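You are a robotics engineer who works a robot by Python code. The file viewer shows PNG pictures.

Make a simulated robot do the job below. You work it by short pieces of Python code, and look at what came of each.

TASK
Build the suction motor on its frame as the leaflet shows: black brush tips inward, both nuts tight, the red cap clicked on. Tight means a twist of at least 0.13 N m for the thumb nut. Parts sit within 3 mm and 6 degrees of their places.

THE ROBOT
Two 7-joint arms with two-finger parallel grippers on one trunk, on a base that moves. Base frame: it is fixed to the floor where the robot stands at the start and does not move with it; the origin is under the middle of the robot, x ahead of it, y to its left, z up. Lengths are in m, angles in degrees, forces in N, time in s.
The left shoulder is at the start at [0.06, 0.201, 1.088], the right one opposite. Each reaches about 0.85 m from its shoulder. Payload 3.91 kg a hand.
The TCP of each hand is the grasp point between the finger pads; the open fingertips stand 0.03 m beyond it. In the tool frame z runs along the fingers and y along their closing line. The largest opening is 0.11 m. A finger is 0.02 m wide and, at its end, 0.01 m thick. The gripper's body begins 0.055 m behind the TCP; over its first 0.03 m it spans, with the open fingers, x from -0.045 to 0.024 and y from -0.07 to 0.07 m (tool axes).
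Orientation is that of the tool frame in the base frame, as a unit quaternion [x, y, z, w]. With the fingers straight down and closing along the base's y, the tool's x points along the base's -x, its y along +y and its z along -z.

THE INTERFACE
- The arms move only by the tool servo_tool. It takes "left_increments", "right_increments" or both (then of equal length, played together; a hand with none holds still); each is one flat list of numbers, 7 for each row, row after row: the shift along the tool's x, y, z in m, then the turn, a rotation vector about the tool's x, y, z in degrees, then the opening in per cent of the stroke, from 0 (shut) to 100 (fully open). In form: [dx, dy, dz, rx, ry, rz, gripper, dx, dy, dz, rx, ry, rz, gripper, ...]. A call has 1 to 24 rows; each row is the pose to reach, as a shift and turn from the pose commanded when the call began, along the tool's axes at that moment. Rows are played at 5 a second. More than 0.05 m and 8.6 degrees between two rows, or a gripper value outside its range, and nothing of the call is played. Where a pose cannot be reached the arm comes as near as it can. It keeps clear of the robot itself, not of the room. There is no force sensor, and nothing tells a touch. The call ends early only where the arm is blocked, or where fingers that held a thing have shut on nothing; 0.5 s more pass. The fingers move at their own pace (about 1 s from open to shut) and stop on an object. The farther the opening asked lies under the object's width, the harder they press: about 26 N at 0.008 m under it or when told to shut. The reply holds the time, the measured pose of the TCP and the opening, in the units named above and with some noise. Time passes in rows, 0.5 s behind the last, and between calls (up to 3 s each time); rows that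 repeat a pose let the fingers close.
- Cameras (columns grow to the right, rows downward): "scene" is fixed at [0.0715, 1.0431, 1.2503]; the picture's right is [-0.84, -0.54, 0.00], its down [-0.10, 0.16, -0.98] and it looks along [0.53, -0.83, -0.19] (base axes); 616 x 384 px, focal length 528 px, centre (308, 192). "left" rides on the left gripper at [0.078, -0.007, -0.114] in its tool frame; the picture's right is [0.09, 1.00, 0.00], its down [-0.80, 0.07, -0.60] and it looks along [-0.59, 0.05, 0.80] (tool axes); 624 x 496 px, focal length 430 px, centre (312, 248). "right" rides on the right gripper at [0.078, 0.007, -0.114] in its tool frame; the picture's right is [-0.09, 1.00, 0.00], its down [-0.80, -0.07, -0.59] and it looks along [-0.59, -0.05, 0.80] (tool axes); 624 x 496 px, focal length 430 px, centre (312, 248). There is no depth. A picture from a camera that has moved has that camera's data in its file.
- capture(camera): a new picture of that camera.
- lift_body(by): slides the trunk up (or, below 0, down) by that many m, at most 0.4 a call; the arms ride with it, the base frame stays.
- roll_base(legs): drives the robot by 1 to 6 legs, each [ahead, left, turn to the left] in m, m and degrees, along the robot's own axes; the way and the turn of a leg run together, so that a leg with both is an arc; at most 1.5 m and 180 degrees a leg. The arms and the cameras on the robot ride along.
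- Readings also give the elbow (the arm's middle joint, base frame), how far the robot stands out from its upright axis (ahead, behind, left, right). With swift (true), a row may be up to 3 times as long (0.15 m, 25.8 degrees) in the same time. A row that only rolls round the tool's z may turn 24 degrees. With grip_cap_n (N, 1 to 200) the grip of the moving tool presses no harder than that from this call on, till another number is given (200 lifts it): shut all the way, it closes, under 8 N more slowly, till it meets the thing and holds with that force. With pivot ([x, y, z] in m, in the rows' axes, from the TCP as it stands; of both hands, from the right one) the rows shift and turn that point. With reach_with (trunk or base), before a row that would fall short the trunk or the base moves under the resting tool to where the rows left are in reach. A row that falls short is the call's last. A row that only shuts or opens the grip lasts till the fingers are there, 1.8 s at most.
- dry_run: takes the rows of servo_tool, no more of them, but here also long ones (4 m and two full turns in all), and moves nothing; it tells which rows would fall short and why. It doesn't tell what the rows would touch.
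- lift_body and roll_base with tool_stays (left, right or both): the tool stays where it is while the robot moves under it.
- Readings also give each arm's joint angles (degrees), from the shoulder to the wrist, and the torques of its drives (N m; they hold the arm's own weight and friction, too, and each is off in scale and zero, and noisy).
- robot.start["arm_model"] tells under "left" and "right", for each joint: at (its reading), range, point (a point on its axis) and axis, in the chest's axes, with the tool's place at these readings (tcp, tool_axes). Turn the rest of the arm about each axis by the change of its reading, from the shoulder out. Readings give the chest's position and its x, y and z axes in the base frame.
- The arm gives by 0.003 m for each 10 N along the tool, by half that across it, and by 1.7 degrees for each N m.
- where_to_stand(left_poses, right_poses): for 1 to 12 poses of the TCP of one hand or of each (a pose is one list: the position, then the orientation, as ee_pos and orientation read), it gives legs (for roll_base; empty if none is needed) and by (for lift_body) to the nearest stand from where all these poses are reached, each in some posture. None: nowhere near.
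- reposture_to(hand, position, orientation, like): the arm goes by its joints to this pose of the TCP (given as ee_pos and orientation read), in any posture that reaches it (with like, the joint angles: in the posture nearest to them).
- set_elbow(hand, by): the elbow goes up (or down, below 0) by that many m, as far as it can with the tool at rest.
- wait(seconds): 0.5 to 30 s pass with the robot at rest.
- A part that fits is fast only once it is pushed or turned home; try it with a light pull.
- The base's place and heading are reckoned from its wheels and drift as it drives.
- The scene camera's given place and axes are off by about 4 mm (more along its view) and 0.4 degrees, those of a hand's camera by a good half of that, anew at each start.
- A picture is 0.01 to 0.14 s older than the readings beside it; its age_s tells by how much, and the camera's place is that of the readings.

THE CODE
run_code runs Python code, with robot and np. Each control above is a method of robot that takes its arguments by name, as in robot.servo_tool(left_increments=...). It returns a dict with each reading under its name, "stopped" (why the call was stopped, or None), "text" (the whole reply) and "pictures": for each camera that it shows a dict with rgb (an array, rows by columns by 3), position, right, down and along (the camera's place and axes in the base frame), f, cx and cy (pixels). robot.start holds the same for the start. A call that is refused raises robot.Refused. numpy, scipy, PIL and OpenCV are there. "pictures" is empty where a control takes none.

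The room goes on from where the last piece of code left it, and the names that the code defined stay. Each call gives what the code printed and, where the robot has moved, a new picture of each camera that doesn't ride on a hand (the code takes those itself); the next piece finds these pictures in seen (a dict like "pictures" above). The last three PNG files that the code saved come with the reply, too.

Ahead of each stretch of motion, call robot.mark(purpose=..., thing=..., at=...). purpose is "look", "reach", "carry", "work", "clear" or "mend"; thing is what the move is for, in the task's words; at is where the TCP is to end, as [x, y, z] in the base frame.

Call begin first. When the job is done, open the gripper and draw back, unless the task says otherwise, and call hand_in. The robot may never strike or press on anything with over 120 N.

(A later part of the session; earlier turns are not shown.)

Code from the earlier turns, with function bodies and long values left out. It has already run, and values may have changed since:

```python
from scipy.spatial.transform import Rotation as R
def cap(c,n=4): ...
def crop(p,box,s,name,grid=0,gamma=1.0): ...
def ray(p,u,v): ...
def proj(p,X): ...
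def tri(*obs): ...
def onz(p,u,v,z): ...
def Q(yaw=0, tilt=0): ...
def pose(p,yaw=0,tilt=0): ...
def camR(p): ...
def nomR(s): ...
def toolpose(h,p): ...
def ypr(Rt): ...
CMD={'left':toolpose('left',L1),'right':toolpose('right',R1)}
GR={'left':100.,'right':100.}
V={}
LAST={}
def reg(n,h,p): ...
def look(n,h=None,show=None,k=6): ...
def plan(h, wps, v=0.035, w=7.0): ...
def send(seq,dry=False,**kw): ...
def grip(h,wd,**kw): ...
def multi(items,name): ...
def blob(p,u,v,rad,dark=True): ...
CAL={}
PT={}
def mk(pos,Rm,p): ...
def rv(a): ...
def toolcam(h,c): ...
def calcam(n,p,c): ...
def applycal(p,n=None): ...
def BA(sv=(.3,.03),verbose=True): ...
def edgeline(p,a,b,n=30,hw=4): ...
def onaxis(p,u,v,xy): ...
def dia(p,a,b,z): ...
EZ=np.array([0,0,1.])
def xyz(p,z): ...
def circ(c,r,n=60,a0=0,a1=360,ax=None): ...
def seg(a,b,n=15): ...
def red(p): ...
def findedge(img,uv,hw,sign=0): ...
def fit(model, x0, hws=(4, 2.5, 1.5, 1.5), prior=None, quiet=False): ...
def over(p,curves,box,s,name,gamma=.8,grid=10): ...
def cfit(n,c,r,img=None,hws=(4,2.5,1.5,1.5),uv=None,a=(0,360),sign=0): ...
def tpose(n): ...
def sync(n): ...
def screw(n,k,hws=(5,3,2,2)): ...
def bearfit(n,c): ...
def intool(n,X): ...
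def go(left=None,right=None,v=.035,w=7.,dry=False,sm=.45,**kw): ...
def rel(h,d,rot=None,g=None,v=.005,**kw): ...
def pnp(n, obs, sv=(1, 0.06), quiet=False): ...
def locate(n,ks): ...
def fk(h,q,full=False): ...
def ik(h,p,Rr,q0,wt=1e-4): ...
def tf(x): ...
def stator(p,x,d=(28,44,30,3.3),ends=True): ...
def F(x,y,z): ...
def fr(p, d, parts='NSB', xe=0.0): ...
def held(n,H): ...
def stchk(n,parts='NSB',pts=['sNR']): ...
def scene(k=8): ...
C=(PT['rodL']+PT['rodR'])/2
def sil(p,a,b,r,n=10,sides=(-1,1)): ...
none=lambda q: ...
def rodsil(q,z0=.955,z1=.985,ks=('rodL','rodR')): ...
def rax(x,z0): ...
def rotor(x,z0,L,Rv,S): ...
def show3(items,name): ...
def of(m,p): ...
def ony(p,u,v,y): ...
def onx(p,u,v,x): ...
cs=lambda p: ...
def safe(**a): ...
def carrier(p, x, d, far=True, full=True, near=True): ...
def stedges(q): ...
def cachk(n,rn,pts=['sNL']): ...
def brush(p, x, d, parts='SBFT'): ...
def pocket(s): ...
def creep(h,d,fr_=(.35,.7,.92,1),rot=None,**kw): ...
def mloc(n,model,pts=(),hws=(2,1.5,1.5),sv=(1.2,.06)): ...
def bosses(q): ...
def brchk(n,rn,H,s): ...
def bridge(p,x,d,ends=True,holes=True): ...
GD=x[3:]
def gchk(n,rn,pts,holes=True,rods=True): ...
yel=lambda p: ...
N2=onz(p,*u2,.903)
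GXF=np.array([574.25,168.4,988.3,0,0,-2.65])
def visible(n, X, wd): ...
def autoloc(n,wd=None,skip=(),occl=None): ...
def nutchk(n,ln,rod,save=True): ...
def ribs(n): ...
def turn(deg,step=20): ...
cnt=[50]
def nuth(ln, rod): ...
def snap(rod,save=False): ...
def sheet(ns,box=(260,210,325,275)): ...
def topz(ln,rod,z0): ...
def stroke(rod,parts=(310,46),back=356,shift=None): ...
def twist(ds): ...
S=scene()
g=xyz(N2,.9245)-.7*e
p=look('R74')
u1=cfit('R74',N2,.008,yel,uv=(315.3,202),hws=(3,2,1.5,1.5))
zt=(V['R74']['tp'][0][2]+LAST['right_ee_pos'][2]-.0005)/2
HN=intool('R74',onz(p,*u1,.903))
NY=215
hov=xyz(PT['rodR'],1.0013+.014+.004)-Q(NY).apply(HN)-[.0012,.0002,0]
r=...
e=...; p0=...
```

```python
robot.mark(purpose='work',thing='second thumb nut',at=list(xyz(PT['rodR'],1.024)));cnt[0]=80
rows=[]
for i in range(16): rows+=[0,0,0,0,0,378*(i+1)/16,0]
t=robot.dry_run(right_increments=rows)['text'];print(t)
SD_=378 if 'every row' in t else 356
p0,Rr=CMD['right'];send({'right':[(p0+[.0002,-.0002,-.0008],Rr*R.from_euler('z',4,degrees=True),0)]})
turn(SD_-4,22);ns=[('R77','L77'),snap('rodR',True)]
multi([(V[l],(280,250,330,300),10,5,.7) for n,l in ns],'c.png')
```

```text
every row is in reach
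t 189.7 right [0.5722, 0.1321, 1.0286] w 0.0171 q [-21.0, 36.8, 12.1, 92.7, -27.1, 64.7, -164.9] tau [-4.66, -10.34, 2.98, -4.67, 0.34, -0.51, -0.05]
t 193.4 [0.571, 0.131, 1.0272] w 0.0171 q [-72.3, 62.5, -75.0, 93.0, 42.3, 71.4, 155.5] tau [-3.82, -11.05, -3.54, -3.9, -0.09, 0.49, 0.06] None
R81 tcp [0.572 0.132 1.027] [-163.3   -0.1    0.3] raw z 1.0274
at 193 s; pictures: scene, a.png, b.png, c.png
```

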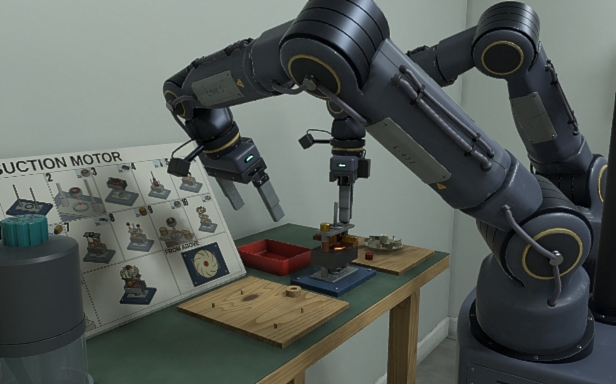

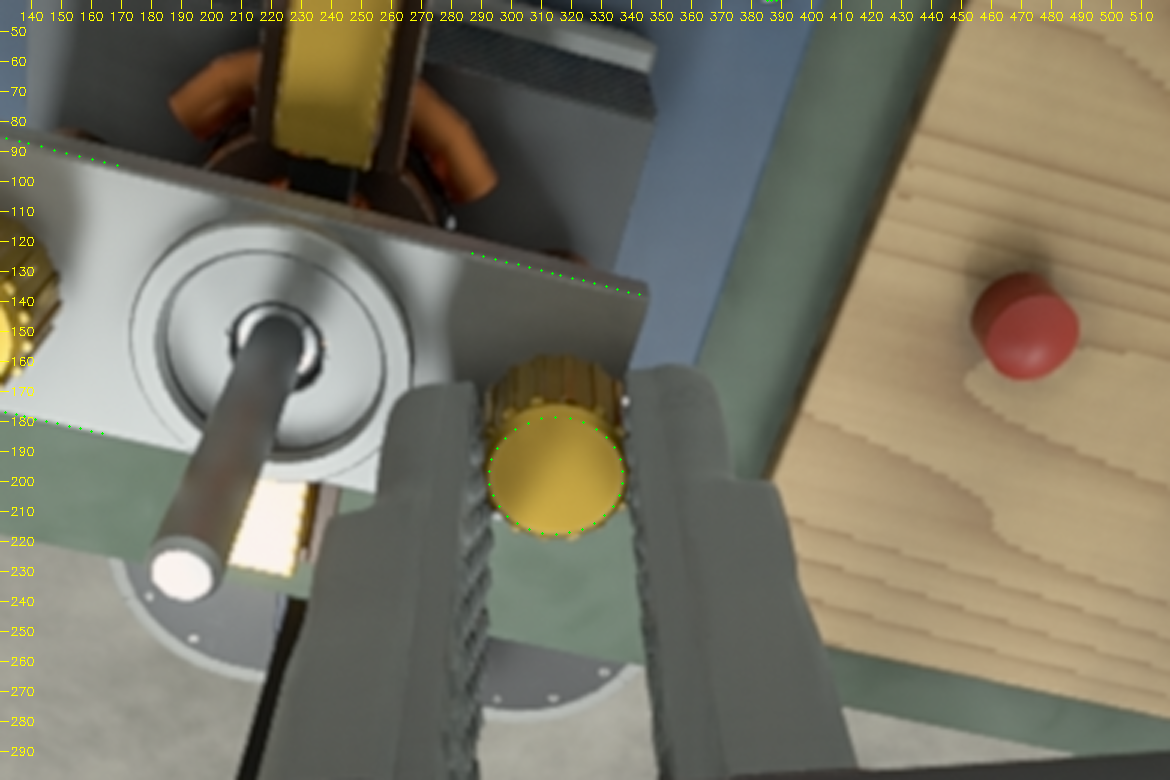

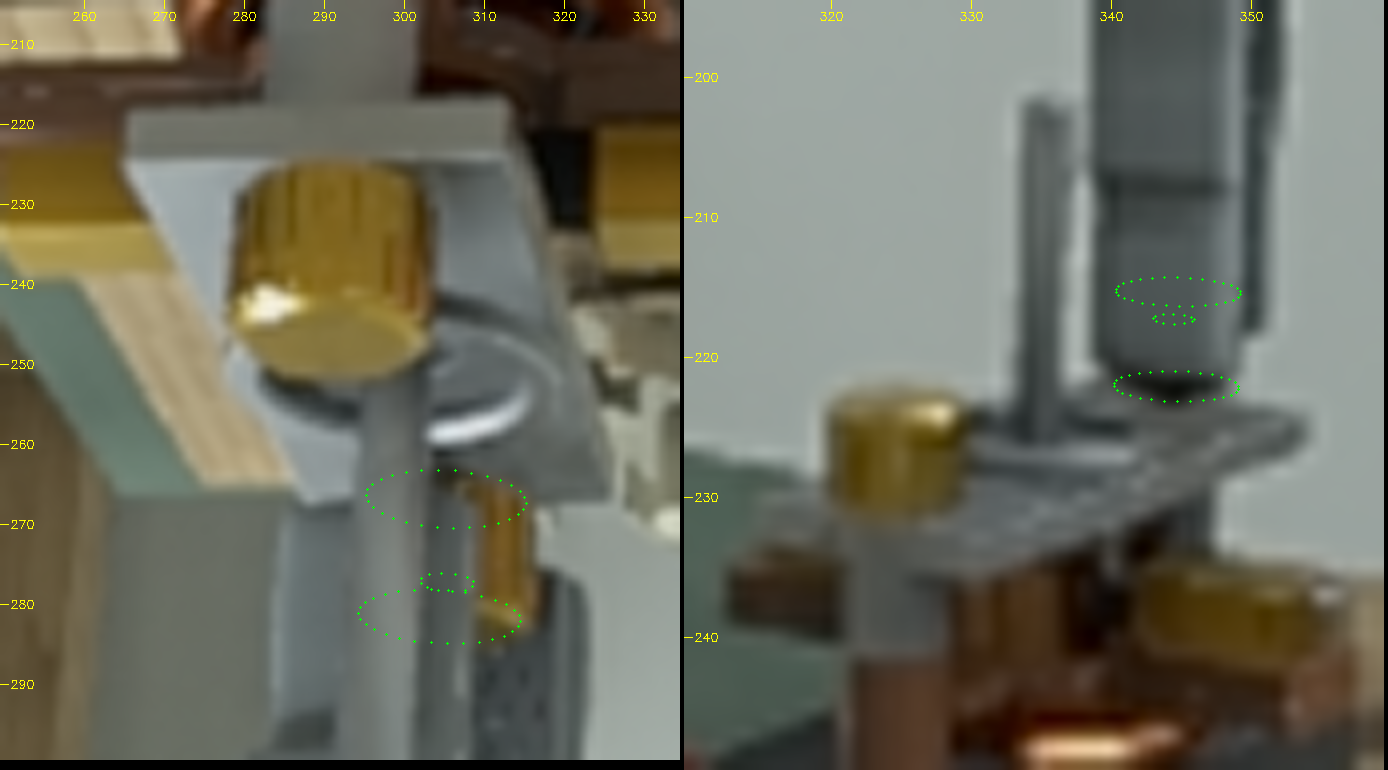

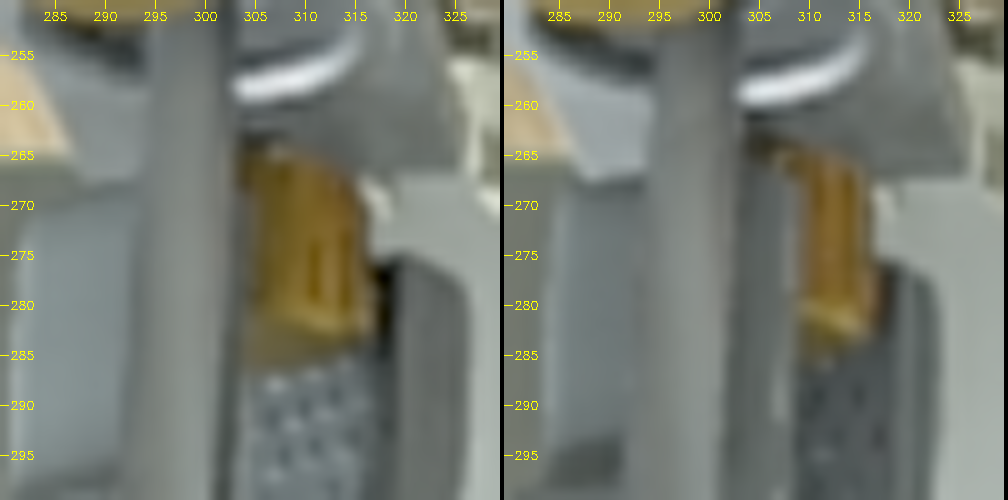

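```python
print(CMD['right'][0])
HN=np.array([0,0,.020])
def stroke2(parts,p1):
    p0,Rr=CMD['right'];g=.0235/.11*100
    send({'right':[(p0,Rr,g),(np.array(p1),Rr*R.from_euler('z',-8,degrees=True),g)]})
    turn(-(SD_-8),23.9);grip('right',0);ns=[snap('rodR')]
    for d in parts: turn(d,23.9);ns.append(snap('rodR'))
    return ns
na=stroke2((SD_,),[.5716,.1325,1.0245]);nb=stroke2((SD_,),[.5716,.1325,1.024])
sheet(na+nb,(280,250,330,300))
```

```text
[0.5712 0.1322 1.0258]
t 194.7 right [0.5705, 0.1324, 1.0259] w 0.0239 q [-71.6, 61.5, -73.1, 92.7, 40.3, 70.8, 149.0] tau [-3.36, -11.39, -3.5, -4.99, 0.02, -0.07, 0.04]
t 198.3 [0.571, 0.1318, 1.0267] w 0.0239 q [-20.0, 37.1, 13.4, 92.8, -28.0, 64.8, -168.2] tau [-4.2, -12.1, 2.66, -5.62, 0.05, 0.06, -0.02] None
t 199.1 right [0.5714, 0.1319, 1.027] w 0.0172 q [-20.1, 37.3, 13.4, 92.6, -28.0, 65.0, -168.3] tau [-4.61, -11.35, 2.72, -5.32, 0.19, -0.14, 0.03]
R82 tcp [0.5726 0.132  1.0256] [-145.4    0.1   -0.1] raw z 1.0249
t 202.9 [0.5713, 0.132, 1.0262] w 0.0168 q [-72.5, 63.2, -75.4, 93.2, 42.8, 71.4, 155.6] tau [-4.08, -12.21, -3.91, -4.4, -0.2, 0.96, 0.05] None
R83 tcp [0.5724 0.1323 1.0245] [-163.7   -0.2    0.1] raw z 1.0263
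t 204.2 right [0.571, 0.1318, 1.0265] w 0.0238 q [-71.6, 61.6, -73.3, 92.8, 40.8, 70.9, 148.4] tau [-3.66, -11.92, -3.53, -4.98, 0.07, 0.06, 0.03]
t 207.9 [0.5699, 0.1329, 1.0246] w 0.0238 q [-19.1, 37.2, 14.8, 93.1, -28.8, 64.7, -167.8] tau [-4.47, -12.82, 2.71, -5.33, -0.06, -0.06, 0.03] None
t 208.6 right [0.5701, 0.1327, 1.0256] w 0.0169 q [-19.1, 37.2, 14.6, 93.1, -28.8, 64.6, -167.4] tau [-5.2, -12.92, 3.44, -4.33, 0.54, 0.19, 0.04]
R84 tcp [0.5724 0.1319 1.0244] [-145.5   -0.1    0.1] raw z 1.025
t 212.2 [0.5707, 0.1323, 1.0238] w 0.0169 q [-72.1, 62.9, -74.5, 92.9, 42.1, 71.2, 156.0] tau [-5.69, -12.9, -3.53, -6.39, 0.78, 0.5, 0.05] None
R85 tcp [0.5725 0.1323 1.0236] [-163.6    0.1    0. ] raw z 1.023
at 212 s; pictures: scene, a.png, b.png
```

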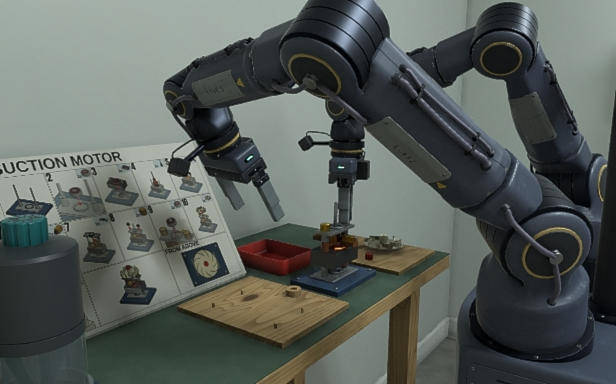

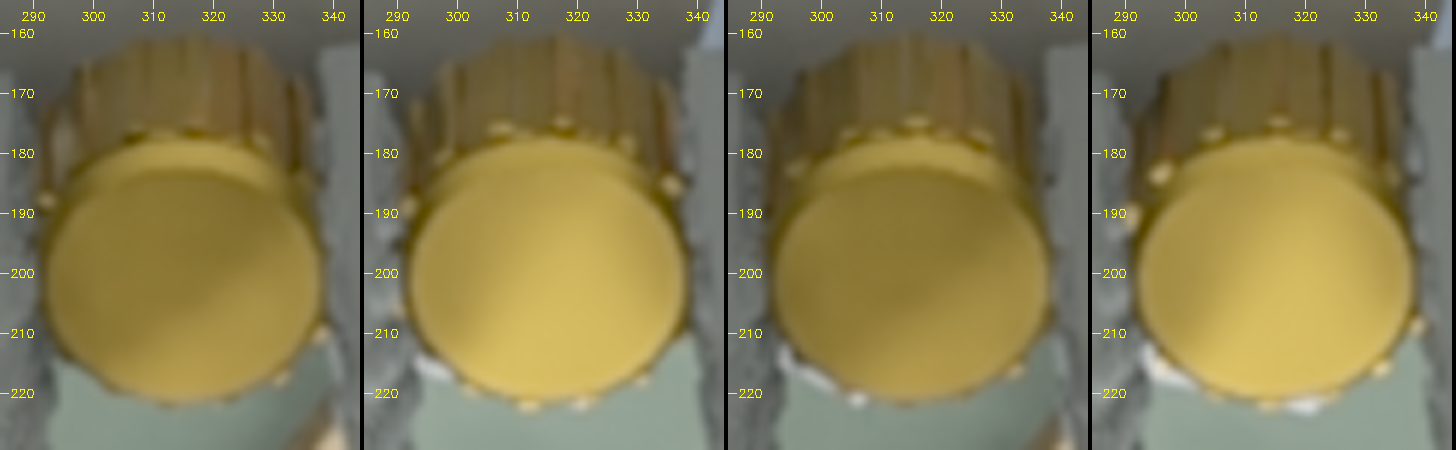

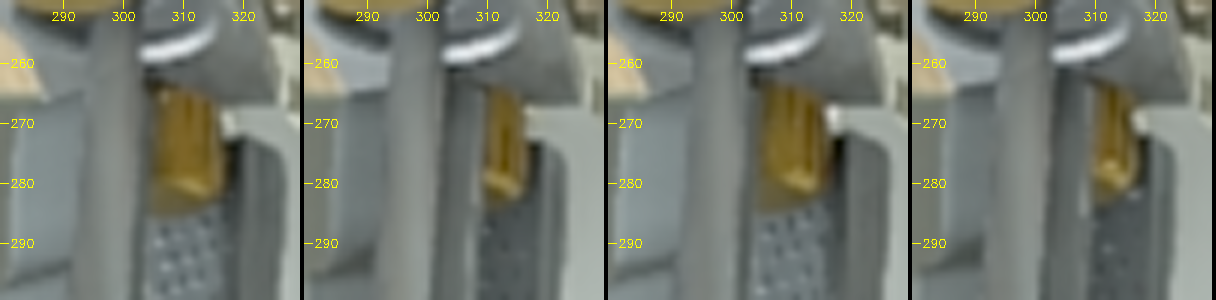

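```python
print(CMD['right'][0], ypr(CMD['right'][1]) if True else '', GR)
print(LAST['text'] if 'text' in LAST else LAST.keys())
```

```text
[0.5716 0.1325 1.024 ] [-163.    0.   -0.] {'left': 92.72727272727272, 'right': 0.0}
time: 212.2
left_ee_pos: [0.6239, 0.3654, 1.0739]
left_orientation: [0.767, 0.586, -0.208, 0.155]
left_width: 0.1022
left_joint angles: [33.9, 37.5, 46.8, 78.0, -16.6, 81.4, -92.4]
left_joint torques: [-4.61, -15.13, 4.89, -4.39, 0.48, -0.05, -0.03]
left_elbow: [0.3559, 0.5567, 1.3007]
right_ee_pos: [0.5707, 0.1323, 1.0238]
right_orientation: [0.989, 0.145, -0.001, 0.0]
right_width: 0.0169
right_joint angles: [-72.1, 62.9, -74.5, 92.9, 42.1, 71.2, 156.0]
right_joint torques: [-5.69, -12.9, -3.53, -6.39, 0.78, 0.5, 0.05]
right_elbow: [0.2789, 0.1702, 1.3305]
right joints allow a turn about the tool's z of: [30.0, -360.0]
trunk travel left (down, up): [-0.532, 0.058]
robot x, y, heading: [0.1192, 0.1515, -0.2]
stands out: [0.576, 0.287, 0.48, 0.293]
chest position: [0.1257, 0.1555, 1.0882]
chest axes: [[1.0, -0.0015, -0.0023], [0.0015, 1.0, -0.0009], [0.0023, 0.0009, 1.0]]
at 212 s; pictures: none, as the robot has not moved
```

```python
robot.mark(purpose='work',thing='second thumb nut',at=[.5716,.1325,1.0237])
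nb=stroke2((300,67,11),[.5716,.1325,1.0237]);sheet(nb,(280,250,330,300))
```

```text
t 213.9 right [0.5719, 0.1327, 1.0257] w 0.0238 q [-71.6, 62.0, -73.4, 92.5, 40.7, 70.9, 148.9] tau [-3.36, -11.99, -3.68, -4.51, 0.06, -0.05, 0.06]
t 217.5 [0.5713, 0.1343, 1.0251] w 0.0238 q [-19.5, 37.5, 14.1, 92.5, -28.1, 65.0, -168.4] tau [-4.22, -12.52, 2.88, -5.45, 0.1, -0.1, -0.01] None
t 218.2 right [0.5713, 0.133, 1.0255] w 0.0169 q [-19.5, 37.3, 14.0, 92.7, -28.1, 64.9, -168.1] tau [-4.91, -11.84, 3.41, -5.8, 0.38, -0.49, -0.05]
R86 tcp [0.5724 0.1319 1.0248] [-145.4    0.3    0.1] raw z 1.0245
t 221.2 [0.5722, 0.1307, 1.0249] w 0.0169 q [-65.9, 51.2, -57.9, 92.7, 25.0, 63.7, 90.5] tau [-4.94, -11.72, -1.29, -6.93, 0.88, 0.19, 0.12] None
R87 tcp [0.5733 0.1313 1.0238] [-85.4   0.1  -0.1] raw z 1.0249
t 222.3 [0.5718, 0.1327, 1.025] w 0.017 q [-71.5, 61.1, -72.5, 92.8, 39.9, 69.9, 146.3] tau [-3.95, -11.22, -3.02, -3.68, 0.22, 0.36, 0.15] None
R88 tcp [0.5733 0.1325 1.0248] [-152.4   -0.    -0. ] raw z 1.0242
t 222.8 [0.5703, 0.1335, 1.0258] w 0.0171 q [-72.2, 62.7, -74.5, 92.9, 41.8, 71.2, 155.8] tau [-4.28, -11.68, -3.74, -4.09, 0.17, 0.48, 0.1] None
R89 tcp [0.5722 0.1322 1.0245] [-163.2    0.    -0.1] raw z 1.025
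at 223 s; pictures: scene, a.png, b.png
```

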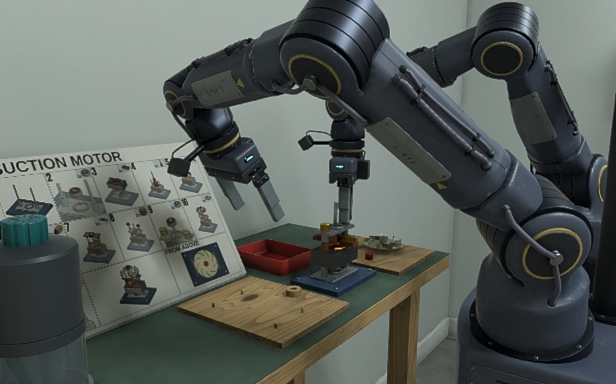

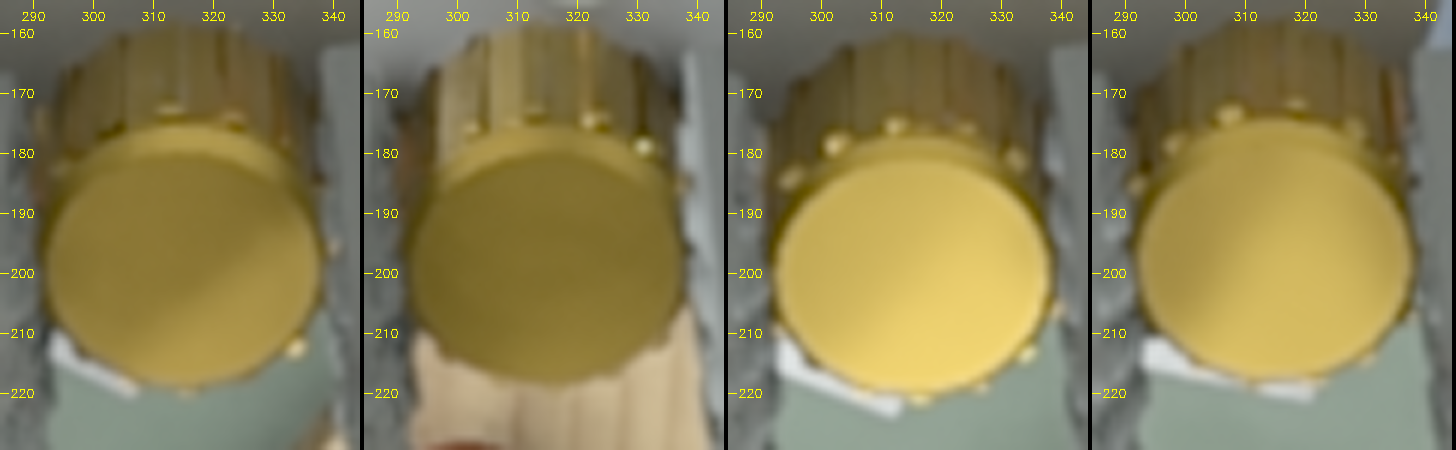

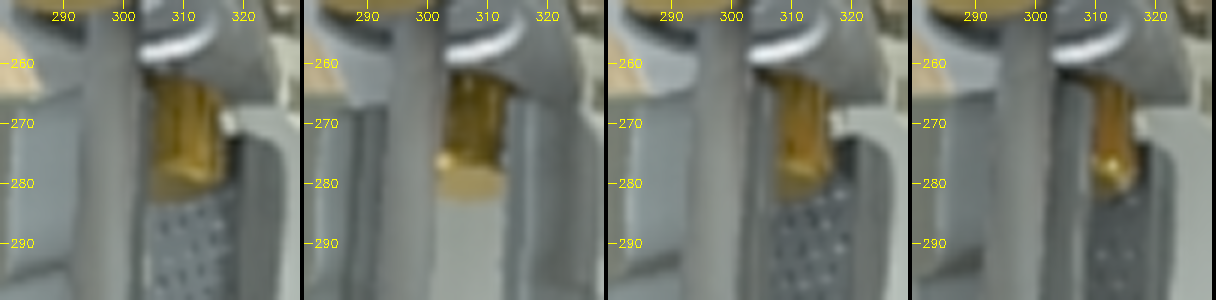

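```python
robot.mark(purpose='clear',thing='second thumb nut',at=[.5716,.1325,1.055])
grip('right',.0245)
robot.mark(purpose='reach',thing='second bearing',at=[.6653,-.0776,.924])
safe(right=[((.5716,.1315,1.056),Q(-158,0),.0245,.02),((.655,-.06,1.02),Q(-95,0),.042),((.6653,-.0776,.955),Q(-90,0),.042,.025)])
look('R90',show='a.png');look('L90');crop(V['L90'],(240,200,360,330),7,'b.png',10)
```

```text
t 224.1 right [0.5698, 0.134, 1.0254] w 0.0251 q [-72.2, 62.8, -74.5, 92.9, 41.8, 71.2, 155.9] tau [-3.06, -11.58, -3.64, -4.96, 0.07, -0.09, 0.05]
every row is in reach
t 227.7 right [0.6651, -0.0766, 0.9554] w 0.0418 q [-31.6, 53.7, -55.3, 83.1, 25.7, 58.7, 68.7] tau [-5.76, -13.9, -2.41, -5.17, 0.09, 0.05, -0.02]
R90 tool [ 0.6653 -0.0769  0.9549] [-89.94   0.34   0.11] cmd [ 0.6653 -0.0776  0.955 ] [-90.   0.  -0.] rd (array([ 0.6651, -0.0766,  0.9554]), array([ 0.708,  0.706, -0.001, -0.002]), 0.0418)
L90 tool [0.6249 0.364  1.0744] [-103.22    7.77  -29.09] cmd [0.625 0.365 1.075] [-103.06    7.44  -29.15] rd (array([0.6238, 0.3652, 1.0737]), array([ 0.767,  0.586, -0.208,  0.155]), 0.1022)
at 228 s; pictures: scene, a.png, b.png
```

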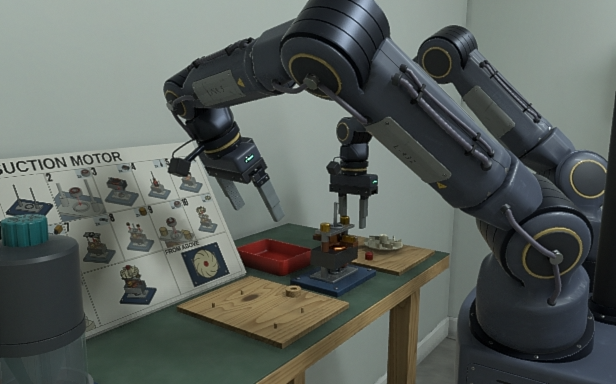

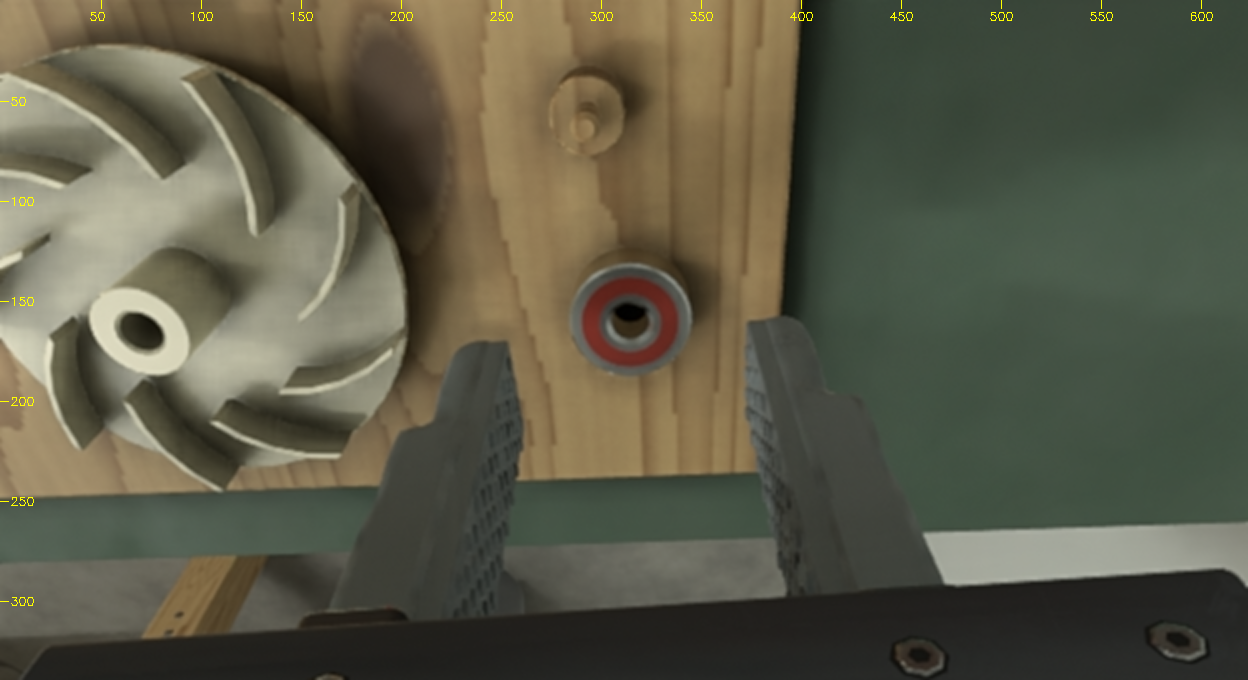

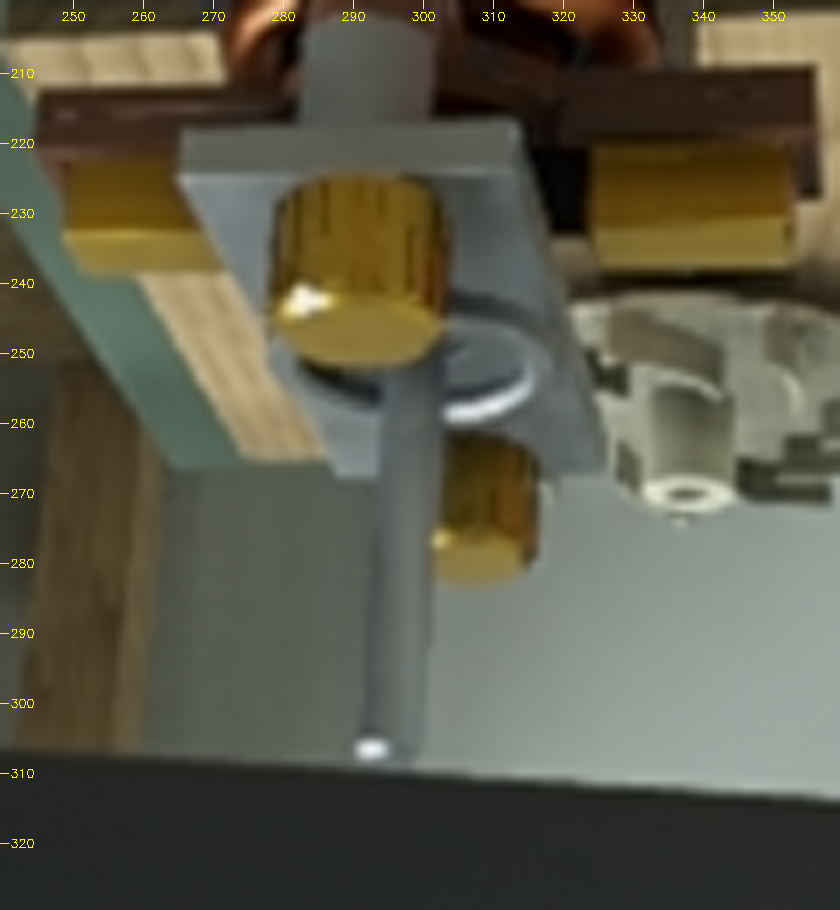

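```python
n='R90';p=V[n]
def bearR(n,c,ro=.0101,ri=None):
    p=V[n];im=red(p)
    return fit(lambda x:[(p,circ([x[0]/1e3,x[1]/1e3,c[2]],x[2]/1e3),im),(p,circ([x[0]/1e3,x[1]/1e3,c[2]],x[3]/1e3),im)],[c[0]*1e3,c[1]*1e3,10.2,6.5],(3,2,1.5))
b=bearR(n,onz(p,315,160,.8988))
hb=cfit(n,(0,0,.9195),.009,uv=(70,165));hb2=cfit(n,(0,0,.9195),.0043,uv=(70,165))
print(hb,hb2,HN,intool(n,[b[0]/1e3,b[1]/1e3,.8988]))
mloc('L90',none,['sNL','sFL','sFR'])
q=V['L90']
cs=[]
for rod in('rodL','rodR'):
    cs+=[circ(xyz(PT[rod],1.0035),.008,30),circ(xyz(PT[rod],.9883),.009,30)]
cs+=[k[1] for k in sil(q,xyz(C,.99),xyz(C,1.039),.004,20)]
over(q,cs,(250,210,340,320),8,'a.png')
x=fit(lambda x:sil(q,[x[0]/1e3,C[1],1.008],[x[1]/1e3,C[1],1.036],x[2]/1e3,20),[574.5,574.5,4],(2,1.5,1.5))
print({k:v for k,v in PT.items()})
```

```text
fit [664.88 -77.83  10.24   6.54] mad px 0.01 used 1.0
fit [573.63 -62.24   8.89] mad px 0.15 used 1.0
fit [574.05 -62.04   3.91] mad px 0.15 used 0.79
(np.float64(69.58), np.float64(165.9)) (np.float64(70.44), np.float64(165.31)) [0.   0.   0.02] [-0.0011 -0.0001  0.0561]
fit [ 0.21  0.96  0.74  0.01  0.01 -0.01] mad px 0.11 used 1.0
L90 [ 0.7  0.5 -0.8] [0.6256 0.3644 1.0736] [-103.22    7.78  -29.08] cmd [0.625 0.365 1.075]
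fit [574.53 574.43   3.8 ] mad px 0.19 used 0.82
{'rodL': array([0.5763, 0.2043, 1.0013]), 'rodR': array([0.5732, 0.1323, 1.0014]), 'seat': array([0.5746, 0.1683, 0.9006]), 'sNL': array([0.5336, 0.2337, 0.8942]), 'sNR': array([0.528 , 0.1066, 0.8941]), 'sFR': array([0.6155, 0.1027, 0.8941]), 'sFL': array([0.6215, 0.2301, 0.8943]), 'bL1': array([0.4852, 0.272 , 0.8884]), 'bL2': array([0.4926, 0.4615, 0.8884]), 'bL3': array([0.7214, 0.4519, 0.8885]), 'bR1': array([0.4766, 0.0728, 0.8885]), 'bR2': array([ 0.4683, -0.1164,  0.8883]), 'bR3': array([0.7048, 0.0627, 0.8886]), 'nut1': array([0.5188, 0.0304, 0.9031]), 'nut2': array([ 0.4998, -0.043 ,  0.9028]), 'imp': array([ 0.5755, -0.0616,  0.92  ]), 'bearL': array([0.6674, 0.3055, 0.8994]), 'bearR': array([ 0.6652, -0.0775,  0.8993]), 'brH1': array([0.5278, 0.3539, 0.9095]), 'brH2': array([0.5308, 0.4258, 0.9095]), 'caH1': array([0.6006, 0.4037, 0.909 ]), 'caH2': array([0.6724, 0.3981, 0.9089]), 'stH2': array([0.6639, 0.0358, 0.9275]), 'stC1': array([ 0.6323, -0.0422,  0.9285]), 'stC2': array([0.6366, 0.0445, 0.9272]), 'pNL': array([0.5498, 0.2168, 0.8965]), 'stH1': array([ 0.6608, -0.0361,  0.9275])}
at 228 s; pictures: a.png
```

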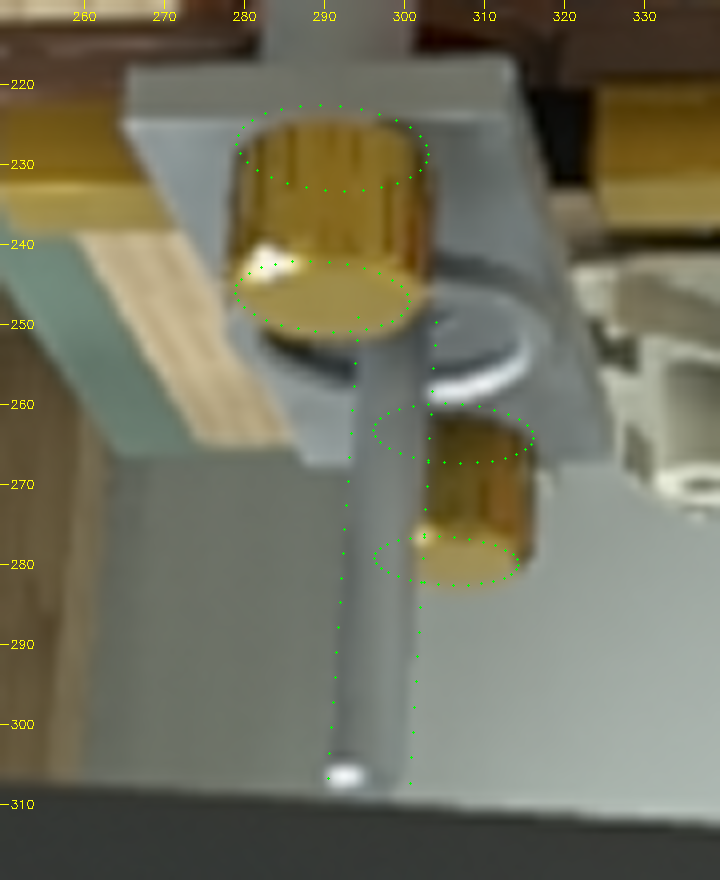

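```python
safe(right=[((.6650,-.0782,.9228),Q(-90,0),.034,.014)])
look('R91',show='a.png');n='R91';p=V[n]
def bear3(n,c):
    p=V[n];im=red(p)
    return fit(lambda x:[(p,circ(x[:3]/1e3,.01024),im),(p,circ(x[:3]/1e3,.00654),im)],np.array(c)*1e3,(5,3,2,1.5))/1e3
b=bear3(n,[.6649,-.0778,.8988]);print(b,intool(n,b))
b=bearR(n,[.6649,-.0778,.8988]);print(intool(n,[b[0]/1e3,b[1]/1e3,.8988]))
```

```text
every row is in reach
t 228.9 right [0.6652, -0.0764, 0.9235] w 0.0351 q [-29.3, 56.0, -53.0, 84.5, 27.4, 54.2, 67.3] tau [-5.23, -13.8, -2.0, -4.56, 0.1, -0.07, -0.03]
R91 tool [ 0.6653 -0.0776  0.9223] [-90.1   -0.05   0.32] cmd [ 0.665  -0.0782  0.9228] [-90.   0.  -0.] rd (array([ 0.6652, -0.0764,  0.9235]), array([ 0.708,  0.707,  0.002, -0.002]), 0.0351)
fit [665.15 -78.05 898.28] mad px 0.1 used 1.0
[ 0.6652 -0.0781  0.8983] [-0.0006 -0.0001  0.024 ]
fit [665.17 -77.76  10.16   6.59] mad px 0.1 used 1.0
[-0.0003 -0.0001  0.0235]
at 229 s; pictures: scene, a.png
```

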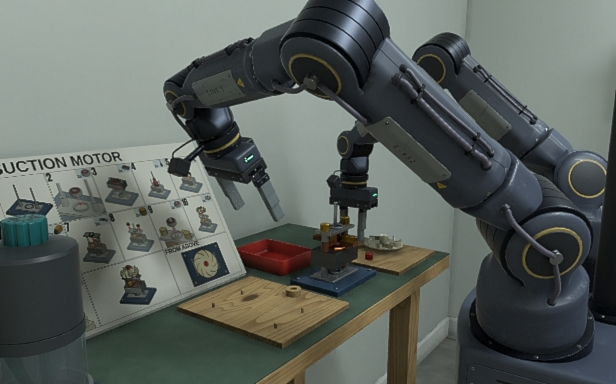

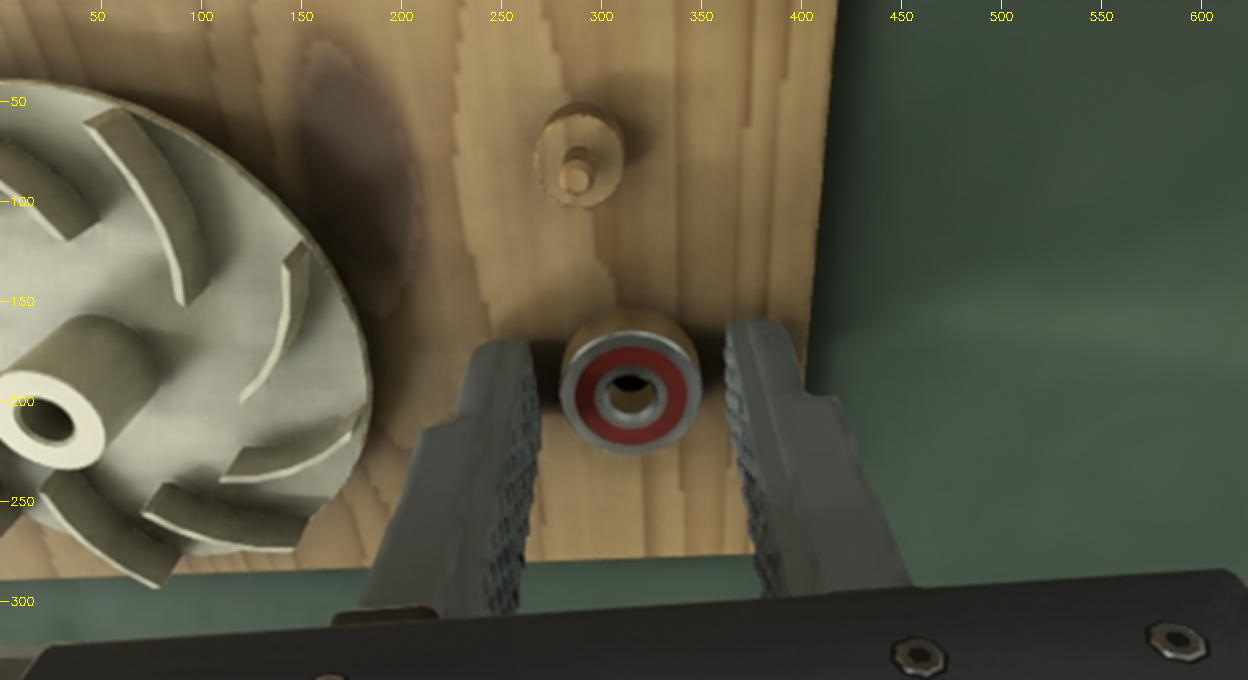

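```python
grip('right',0,grip_cap_n=14)
look('R92');b=bear3('R92',held('R92',[-.0005,0,.024]));HB=intool('R92',b);print(HB)
assert .021<LAST['right_width']<.028
robot.mark(purpose='carry',thing='second bearing',at=[.5745,.1683,1.023])
safe(right=[((.6650,-.0782,.96),None,None,.025),((.60,.06,1.085),None,None),((.574,.13,1.094),None,None,.025),((.574,.156,1.086),None,None,.012)])
look('R93');look('L93');n='R93'
c1=autoloc(n);b=bear3(n,held(n,HB));print(intool(n,b),b)
over(V[n],c1+[circ([.5745,.1683,1.0394],.004,20)],(150,0,480,260),4,'a.png');crop(V['L93'],(240,200,360,330),7,'b.png',10)
```

```text
t 230.2 right [0.6653, -0.0764, 0.9237] w 0.0253 q [-29.3, 56.2, -53.0, 84.3, 27.3, 54.4, 67.5] tau [-5.25, -12.81, -2.01, -4.74, 0.01, 0.03, 0.06]
R92 tool [ 0.6658 -0.0764  0.9227] [-90.02   0.1    0.28] cmd [ 0.665  -0.0782  0.9228] [-90.   0.  -0.] rd (array([ 0.6653, -0.0764,  0.9237]), array([ 0.707,  0.707,  0.001, -0.002]), 0.0253)
fit [665.66 -77.   898.39] mad px 0.2 used 1.0
[-0.0007 -0.0001  0.0243]
every row is in reach
t 233.6 right [0.5747, 0.156, 1.0858] w 0.0253 q [-68.5, 49.4, -59.9, 83.9, 23.1, 74.4, 99.8] tau [-3.09, -10.98, -1.95, -6.07, 0.12, -0.09, -0.04]
R93 tool [0.5767 0.1557 1.0846] [-90.07   0.06   0.2 ] cmd [0.574 0.156 1.086] [-90.   0.  -0.] rd (array([0.5747, 0.156 , 1.0858]), array([ 0.707,  0.707, -0.001, -0.003]), 0.0253)
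L93 tool [0.6248 0.3642 1.0744] [-103.23    7.76  -29.1 ] cmd [0.625 0.365 1.075] [-103.06    7.44  -29.15] rd (array([0.6238, 0.3655, 1.0738]), array([ 0.767,  0.586, -0.208,  0.155]), 0.1022)
2 ['sNR']
fit [ 0.28 -0.62 -2.05 -0.    0.24 -0.  ] mad px 0.1 used 1.0
R93 [-0.2 -1.1 -0. ] [0.5765 0.1546 1.0846] [-90.07   0.31   0.2 ] cmd [0.574 0.156 1.086]
fit [ 576.29  154.24 1060.59] mad px 0.2 used 1.0
[-0.0004 -0.      0.024 ] [0.5763 0.1542 1.0606]
at 234 s; pictures: scene, a.png, b.png
```

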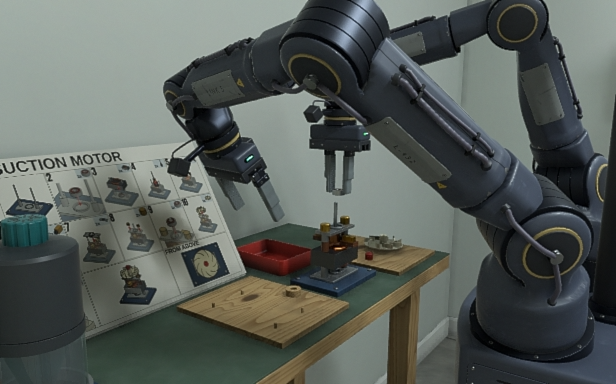

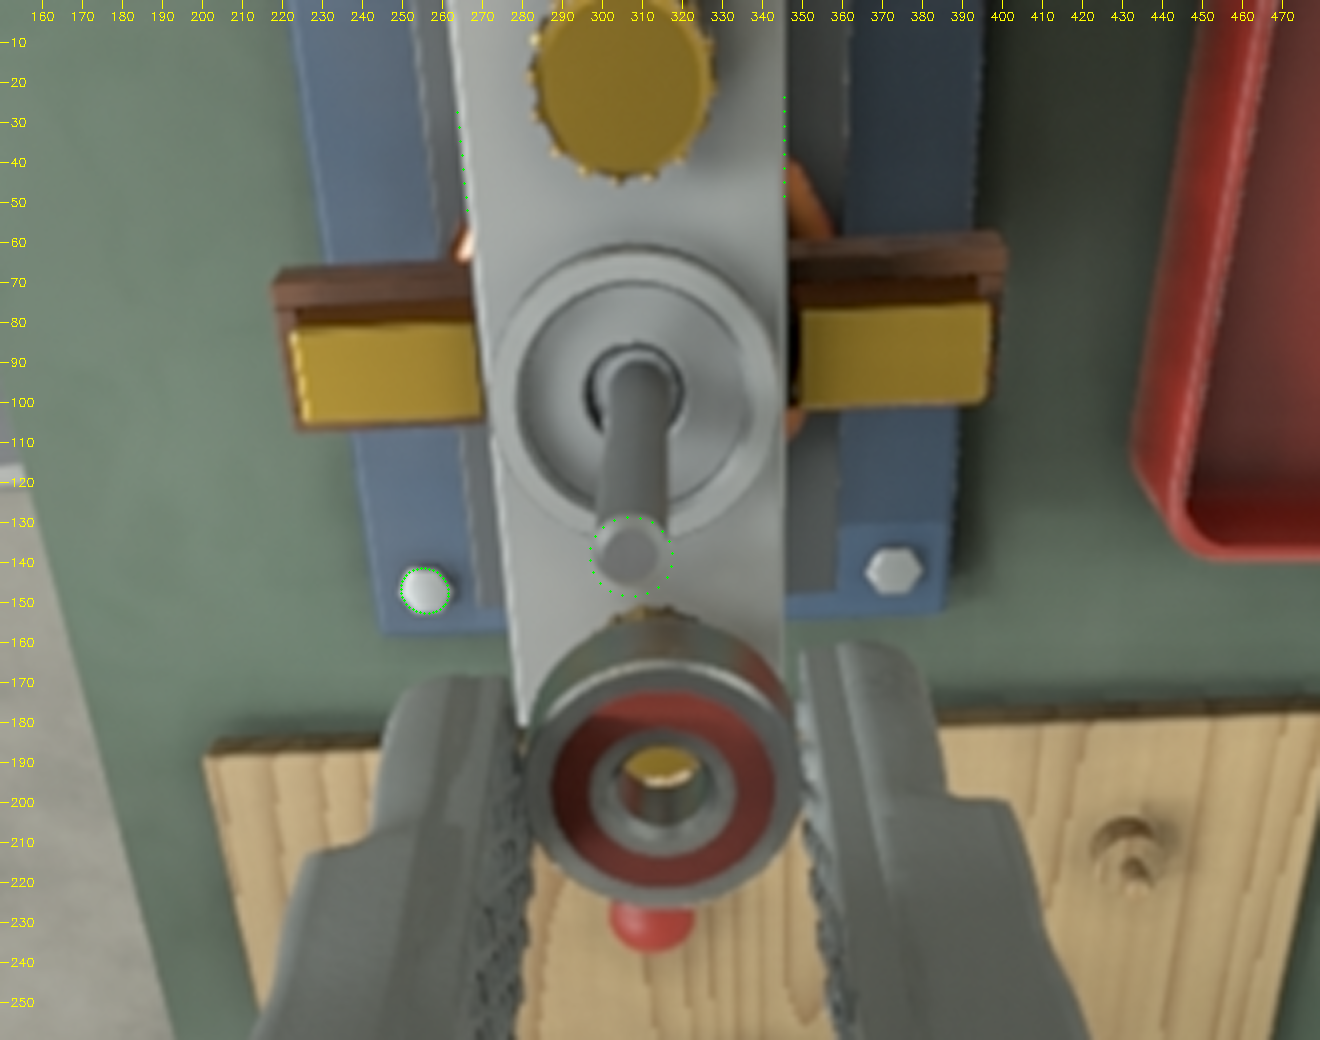

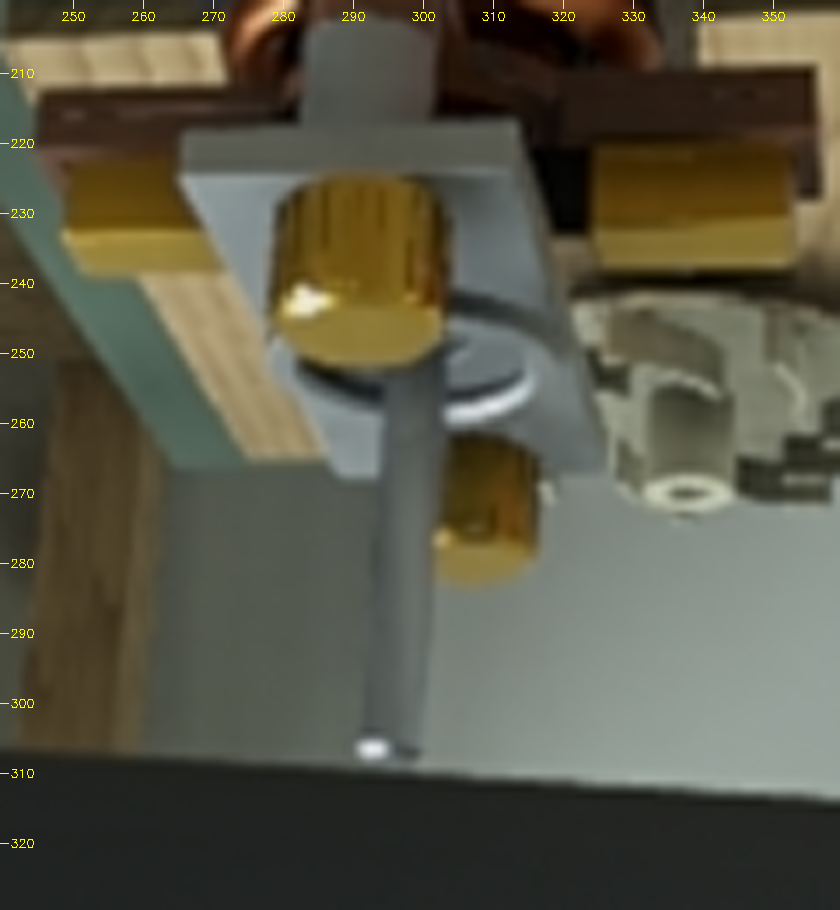

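```python
RC=np.array([.57425,.1684,.9924])
def loc2(n,ring=(0,360),edges=(.021,.032,.005,-.01),pts=('sNR','sFR'),rr=(.01375,)):
    T=tf(GXF);a,b=GD[:2]/1e3
    cs=[T(seg([t*a,y0,0],[t*a,y0+.01,0],8)) for t in(-1,1) for y0 in edges]
    if ring: cs+=[circ(RC,r,40,*ring) for r in rr]
    return mloc(n,lambda q:[(q,c) for c in cs],list(pts))
n='R93';CAL.pop(n,None);applycal(V[n])
c1=loc2(n,edges=(.021,.032,-.022,-.033));p=V[n]
st=fit(lambda x:[(p,circ([x[0]/1e3,x[1]/1e3,1.0394],x[2]/1e3,30))],[574.5,168.3,2.9],(1.5,1.5,1))
rg=fit(lambda x:[(p,circ([x[0]/1e3,x[1]/1e3,.9924],x[2]/1e3,60))],[574.3,168.4,13.75],(1.5,1.5,1))
sh=fit(lambda x:[(p,circ([x[0]/1e3,x[1]/1e3,.9883],x[2]/1e3,40,-20,200))],[574.3,168.4,5.7],(1.5,1.5,1))
HB=np.array([-.0005,-.0001,.0241]);print('bearing',held(n,HB),held(n,HB+[0,0,.01]),'err',tpose(n)[0]-CMD['right'][0])
S=scene(8)
cc=[circ(held(n,HB),.0128,30),circ(held(n,HB+[0,0,.01]),.0128,30),circ([st[0]/1e3,st[1]/1e3,1.0394],.003,20)]
over(p,c1+cc+[circ([sh[0]/1e3,sh[1]/1e3,.9883],sh[2]/1e3,30)],(240,40,400,240),5,'a.png');over(S,cc+[k[1] for k in sil(S,xyz(C,1.0),xyz(C,1.039),.004,10)],(310,165,365,235),14,'b.png')
x=fit(lambda x:sil(S,[.5744,x[0]/1e3,1.015],[.5744,x[0]/1e3,1.036],x[1]/1e3,20),[168.3,4],(1.5,1.5,1))
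```

```text
fit [ 0.11 -0.3  -0.66  0.01  0.16 -0.02] mad px 0.15 used 0.97
R93 [-0.4 -1.3 -0.2] [0.5763 0.1544 1.0845] [-90.09   0.22   0.21] cmd [0.574 0.156 1.086]
fit [574.13 168.15   2.82] mad px 0.29 used 0.93
fit [574.28 167.98  14.13] mad px 0.06 used 0.77
fit [574.15 168.04   6.08] mad px 0.09 used 1.0
bearing [0.5761 0.154  1.0604] [0.5761 0.154  1.0504] err [ 0.0023 -0.0016 -0.0015]
fit [168.67   3.4 ] mad px 0.0 used 1.0
at 234 s; pictures: a.png, b.png
```

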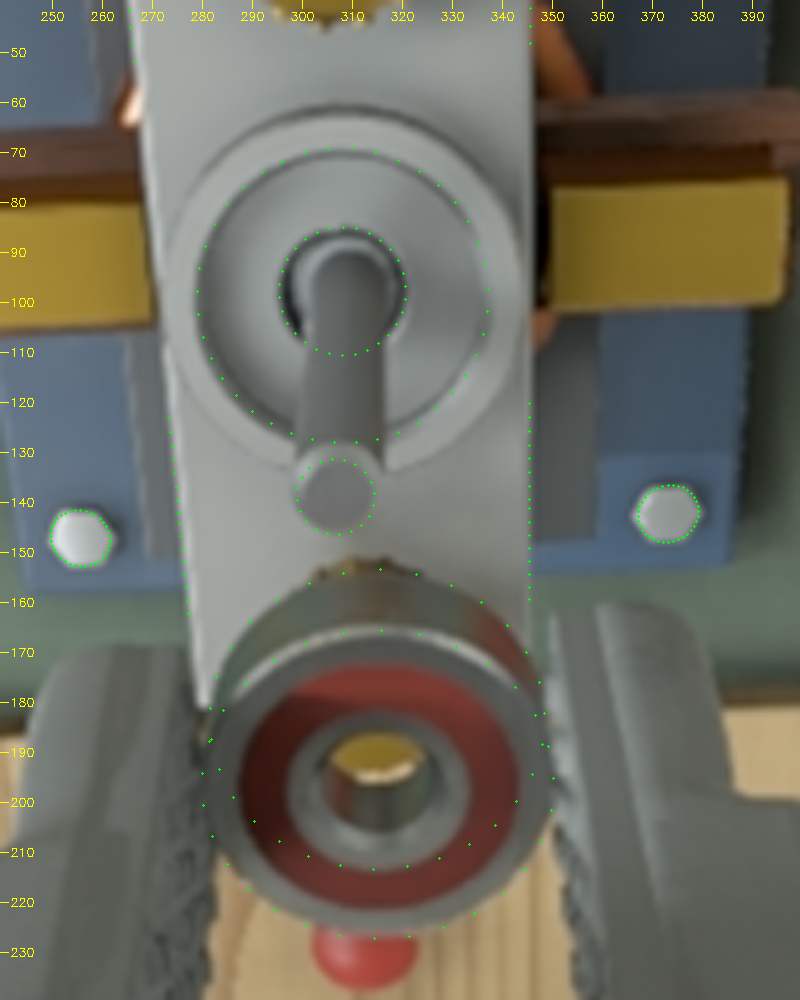

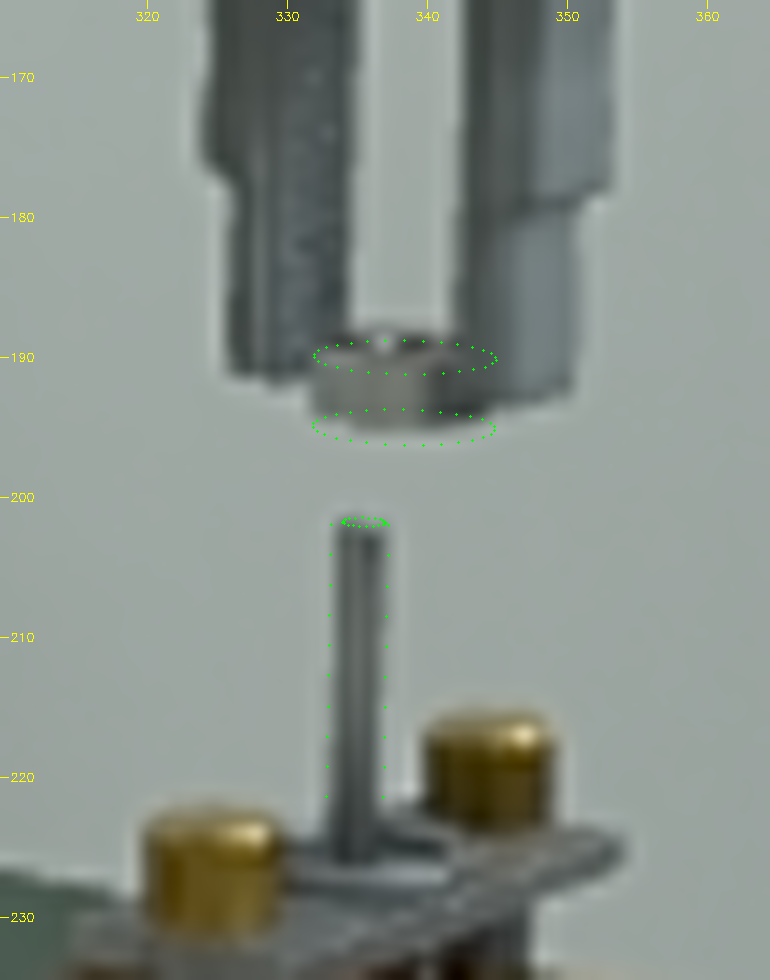

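```python
ST=np.array([.5742,.1684,1.0394])
rel('right',(-.0018,.0136,-.009),v=.007)
def bchk(n,save=True,**kw):
    look(n);c1=loc2(n,**kw);p=V[n]
    b=bear3(n,held(n,HB));print('in tool',intool(n,b),'bottom-ST',(held(n,HB+[0,0,.01])-ST)*1e3,'err',(tpose(n)[0]-CMD['right'][0])*1e3)
    ln='L'+n[1:];look(ln);mloc(ln,none,['sNL','sFL','sFR']);S=scene(8)
    cc=[circ(held(n,HB),.0128,30),circ(held(n,HB+[0,0,.01]),.0128,30),circ(ST,.0028,20)]
    over(p,c1+cc,(220,40,420,240),5,'a.png');show3([(V[ln],cc,(255,220,340,315),9),(S,cc,(315,180,360,240),14)],'b.png')
bchk('R94',ring=(0,180),edges=(.021,.032,.008),pts=())
```

```text
t 234.9 right [0.5722, 0.1694, 1.0773] w 0.0253 q [-69.0, 50.9, -58.8, 83.7, 24.1, 73.5, 101.1] tau [-3.85, -11.49, -2.17, -5.67, 0.06, -0.1, 0.05]
R94 tool [0.5737 0.1711 1.0769] [-90.07   0.18   0.23] cmd [0.5722 0.1696 1.077 ] [-90.   0.  -0.] rd (array([0.5722, 0.1694, 1.0773]), array([ 0.708,  0.707, -0.001, -0.003]), 0.0253)
fit [-0.19 -0.53 -1.52 -0.   -0.    0.  ] mad px 0.1 used 1.0
R94 [ 0.3 -2.5 -1.5] [0.5741 0.1685 1.0754] [-90.07   0.18   0.23] cmd [0.5722 0.1696 1.077 ]
fit [ 573.93  168.23 1051.44] mad px 0.2 used 1.0
in tool [-0.0004 -0.      0.0239] bottom-ST [-0.358  -0.2199  1.8811] err [ 1.8516 -1.0584 -1.6176]
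L94 tool [0.6248 0.3643 1.0743] [-103.23    7.76  -29.11] cmd [0.625 0.365 1.075] [-103.06    7.44  -29.15] rd (array([0.6238, 0.3655, 1.0737]), array([ 0.767,  0.586, -0.208,  0.155]), 0.1022)
fit [-0.14  0.1  -0.07  0.01  0.02 -0.  ] mad px 0.11 used 1.0
L94 [ 0.9  0.6 -0.6] [0.6256 0.3649 1.0738] [-103.22    7.78  -29.1 ] cmd [0.625 0.365 1.075]
at 235 s; pictures: scene, a.png, b.png
```

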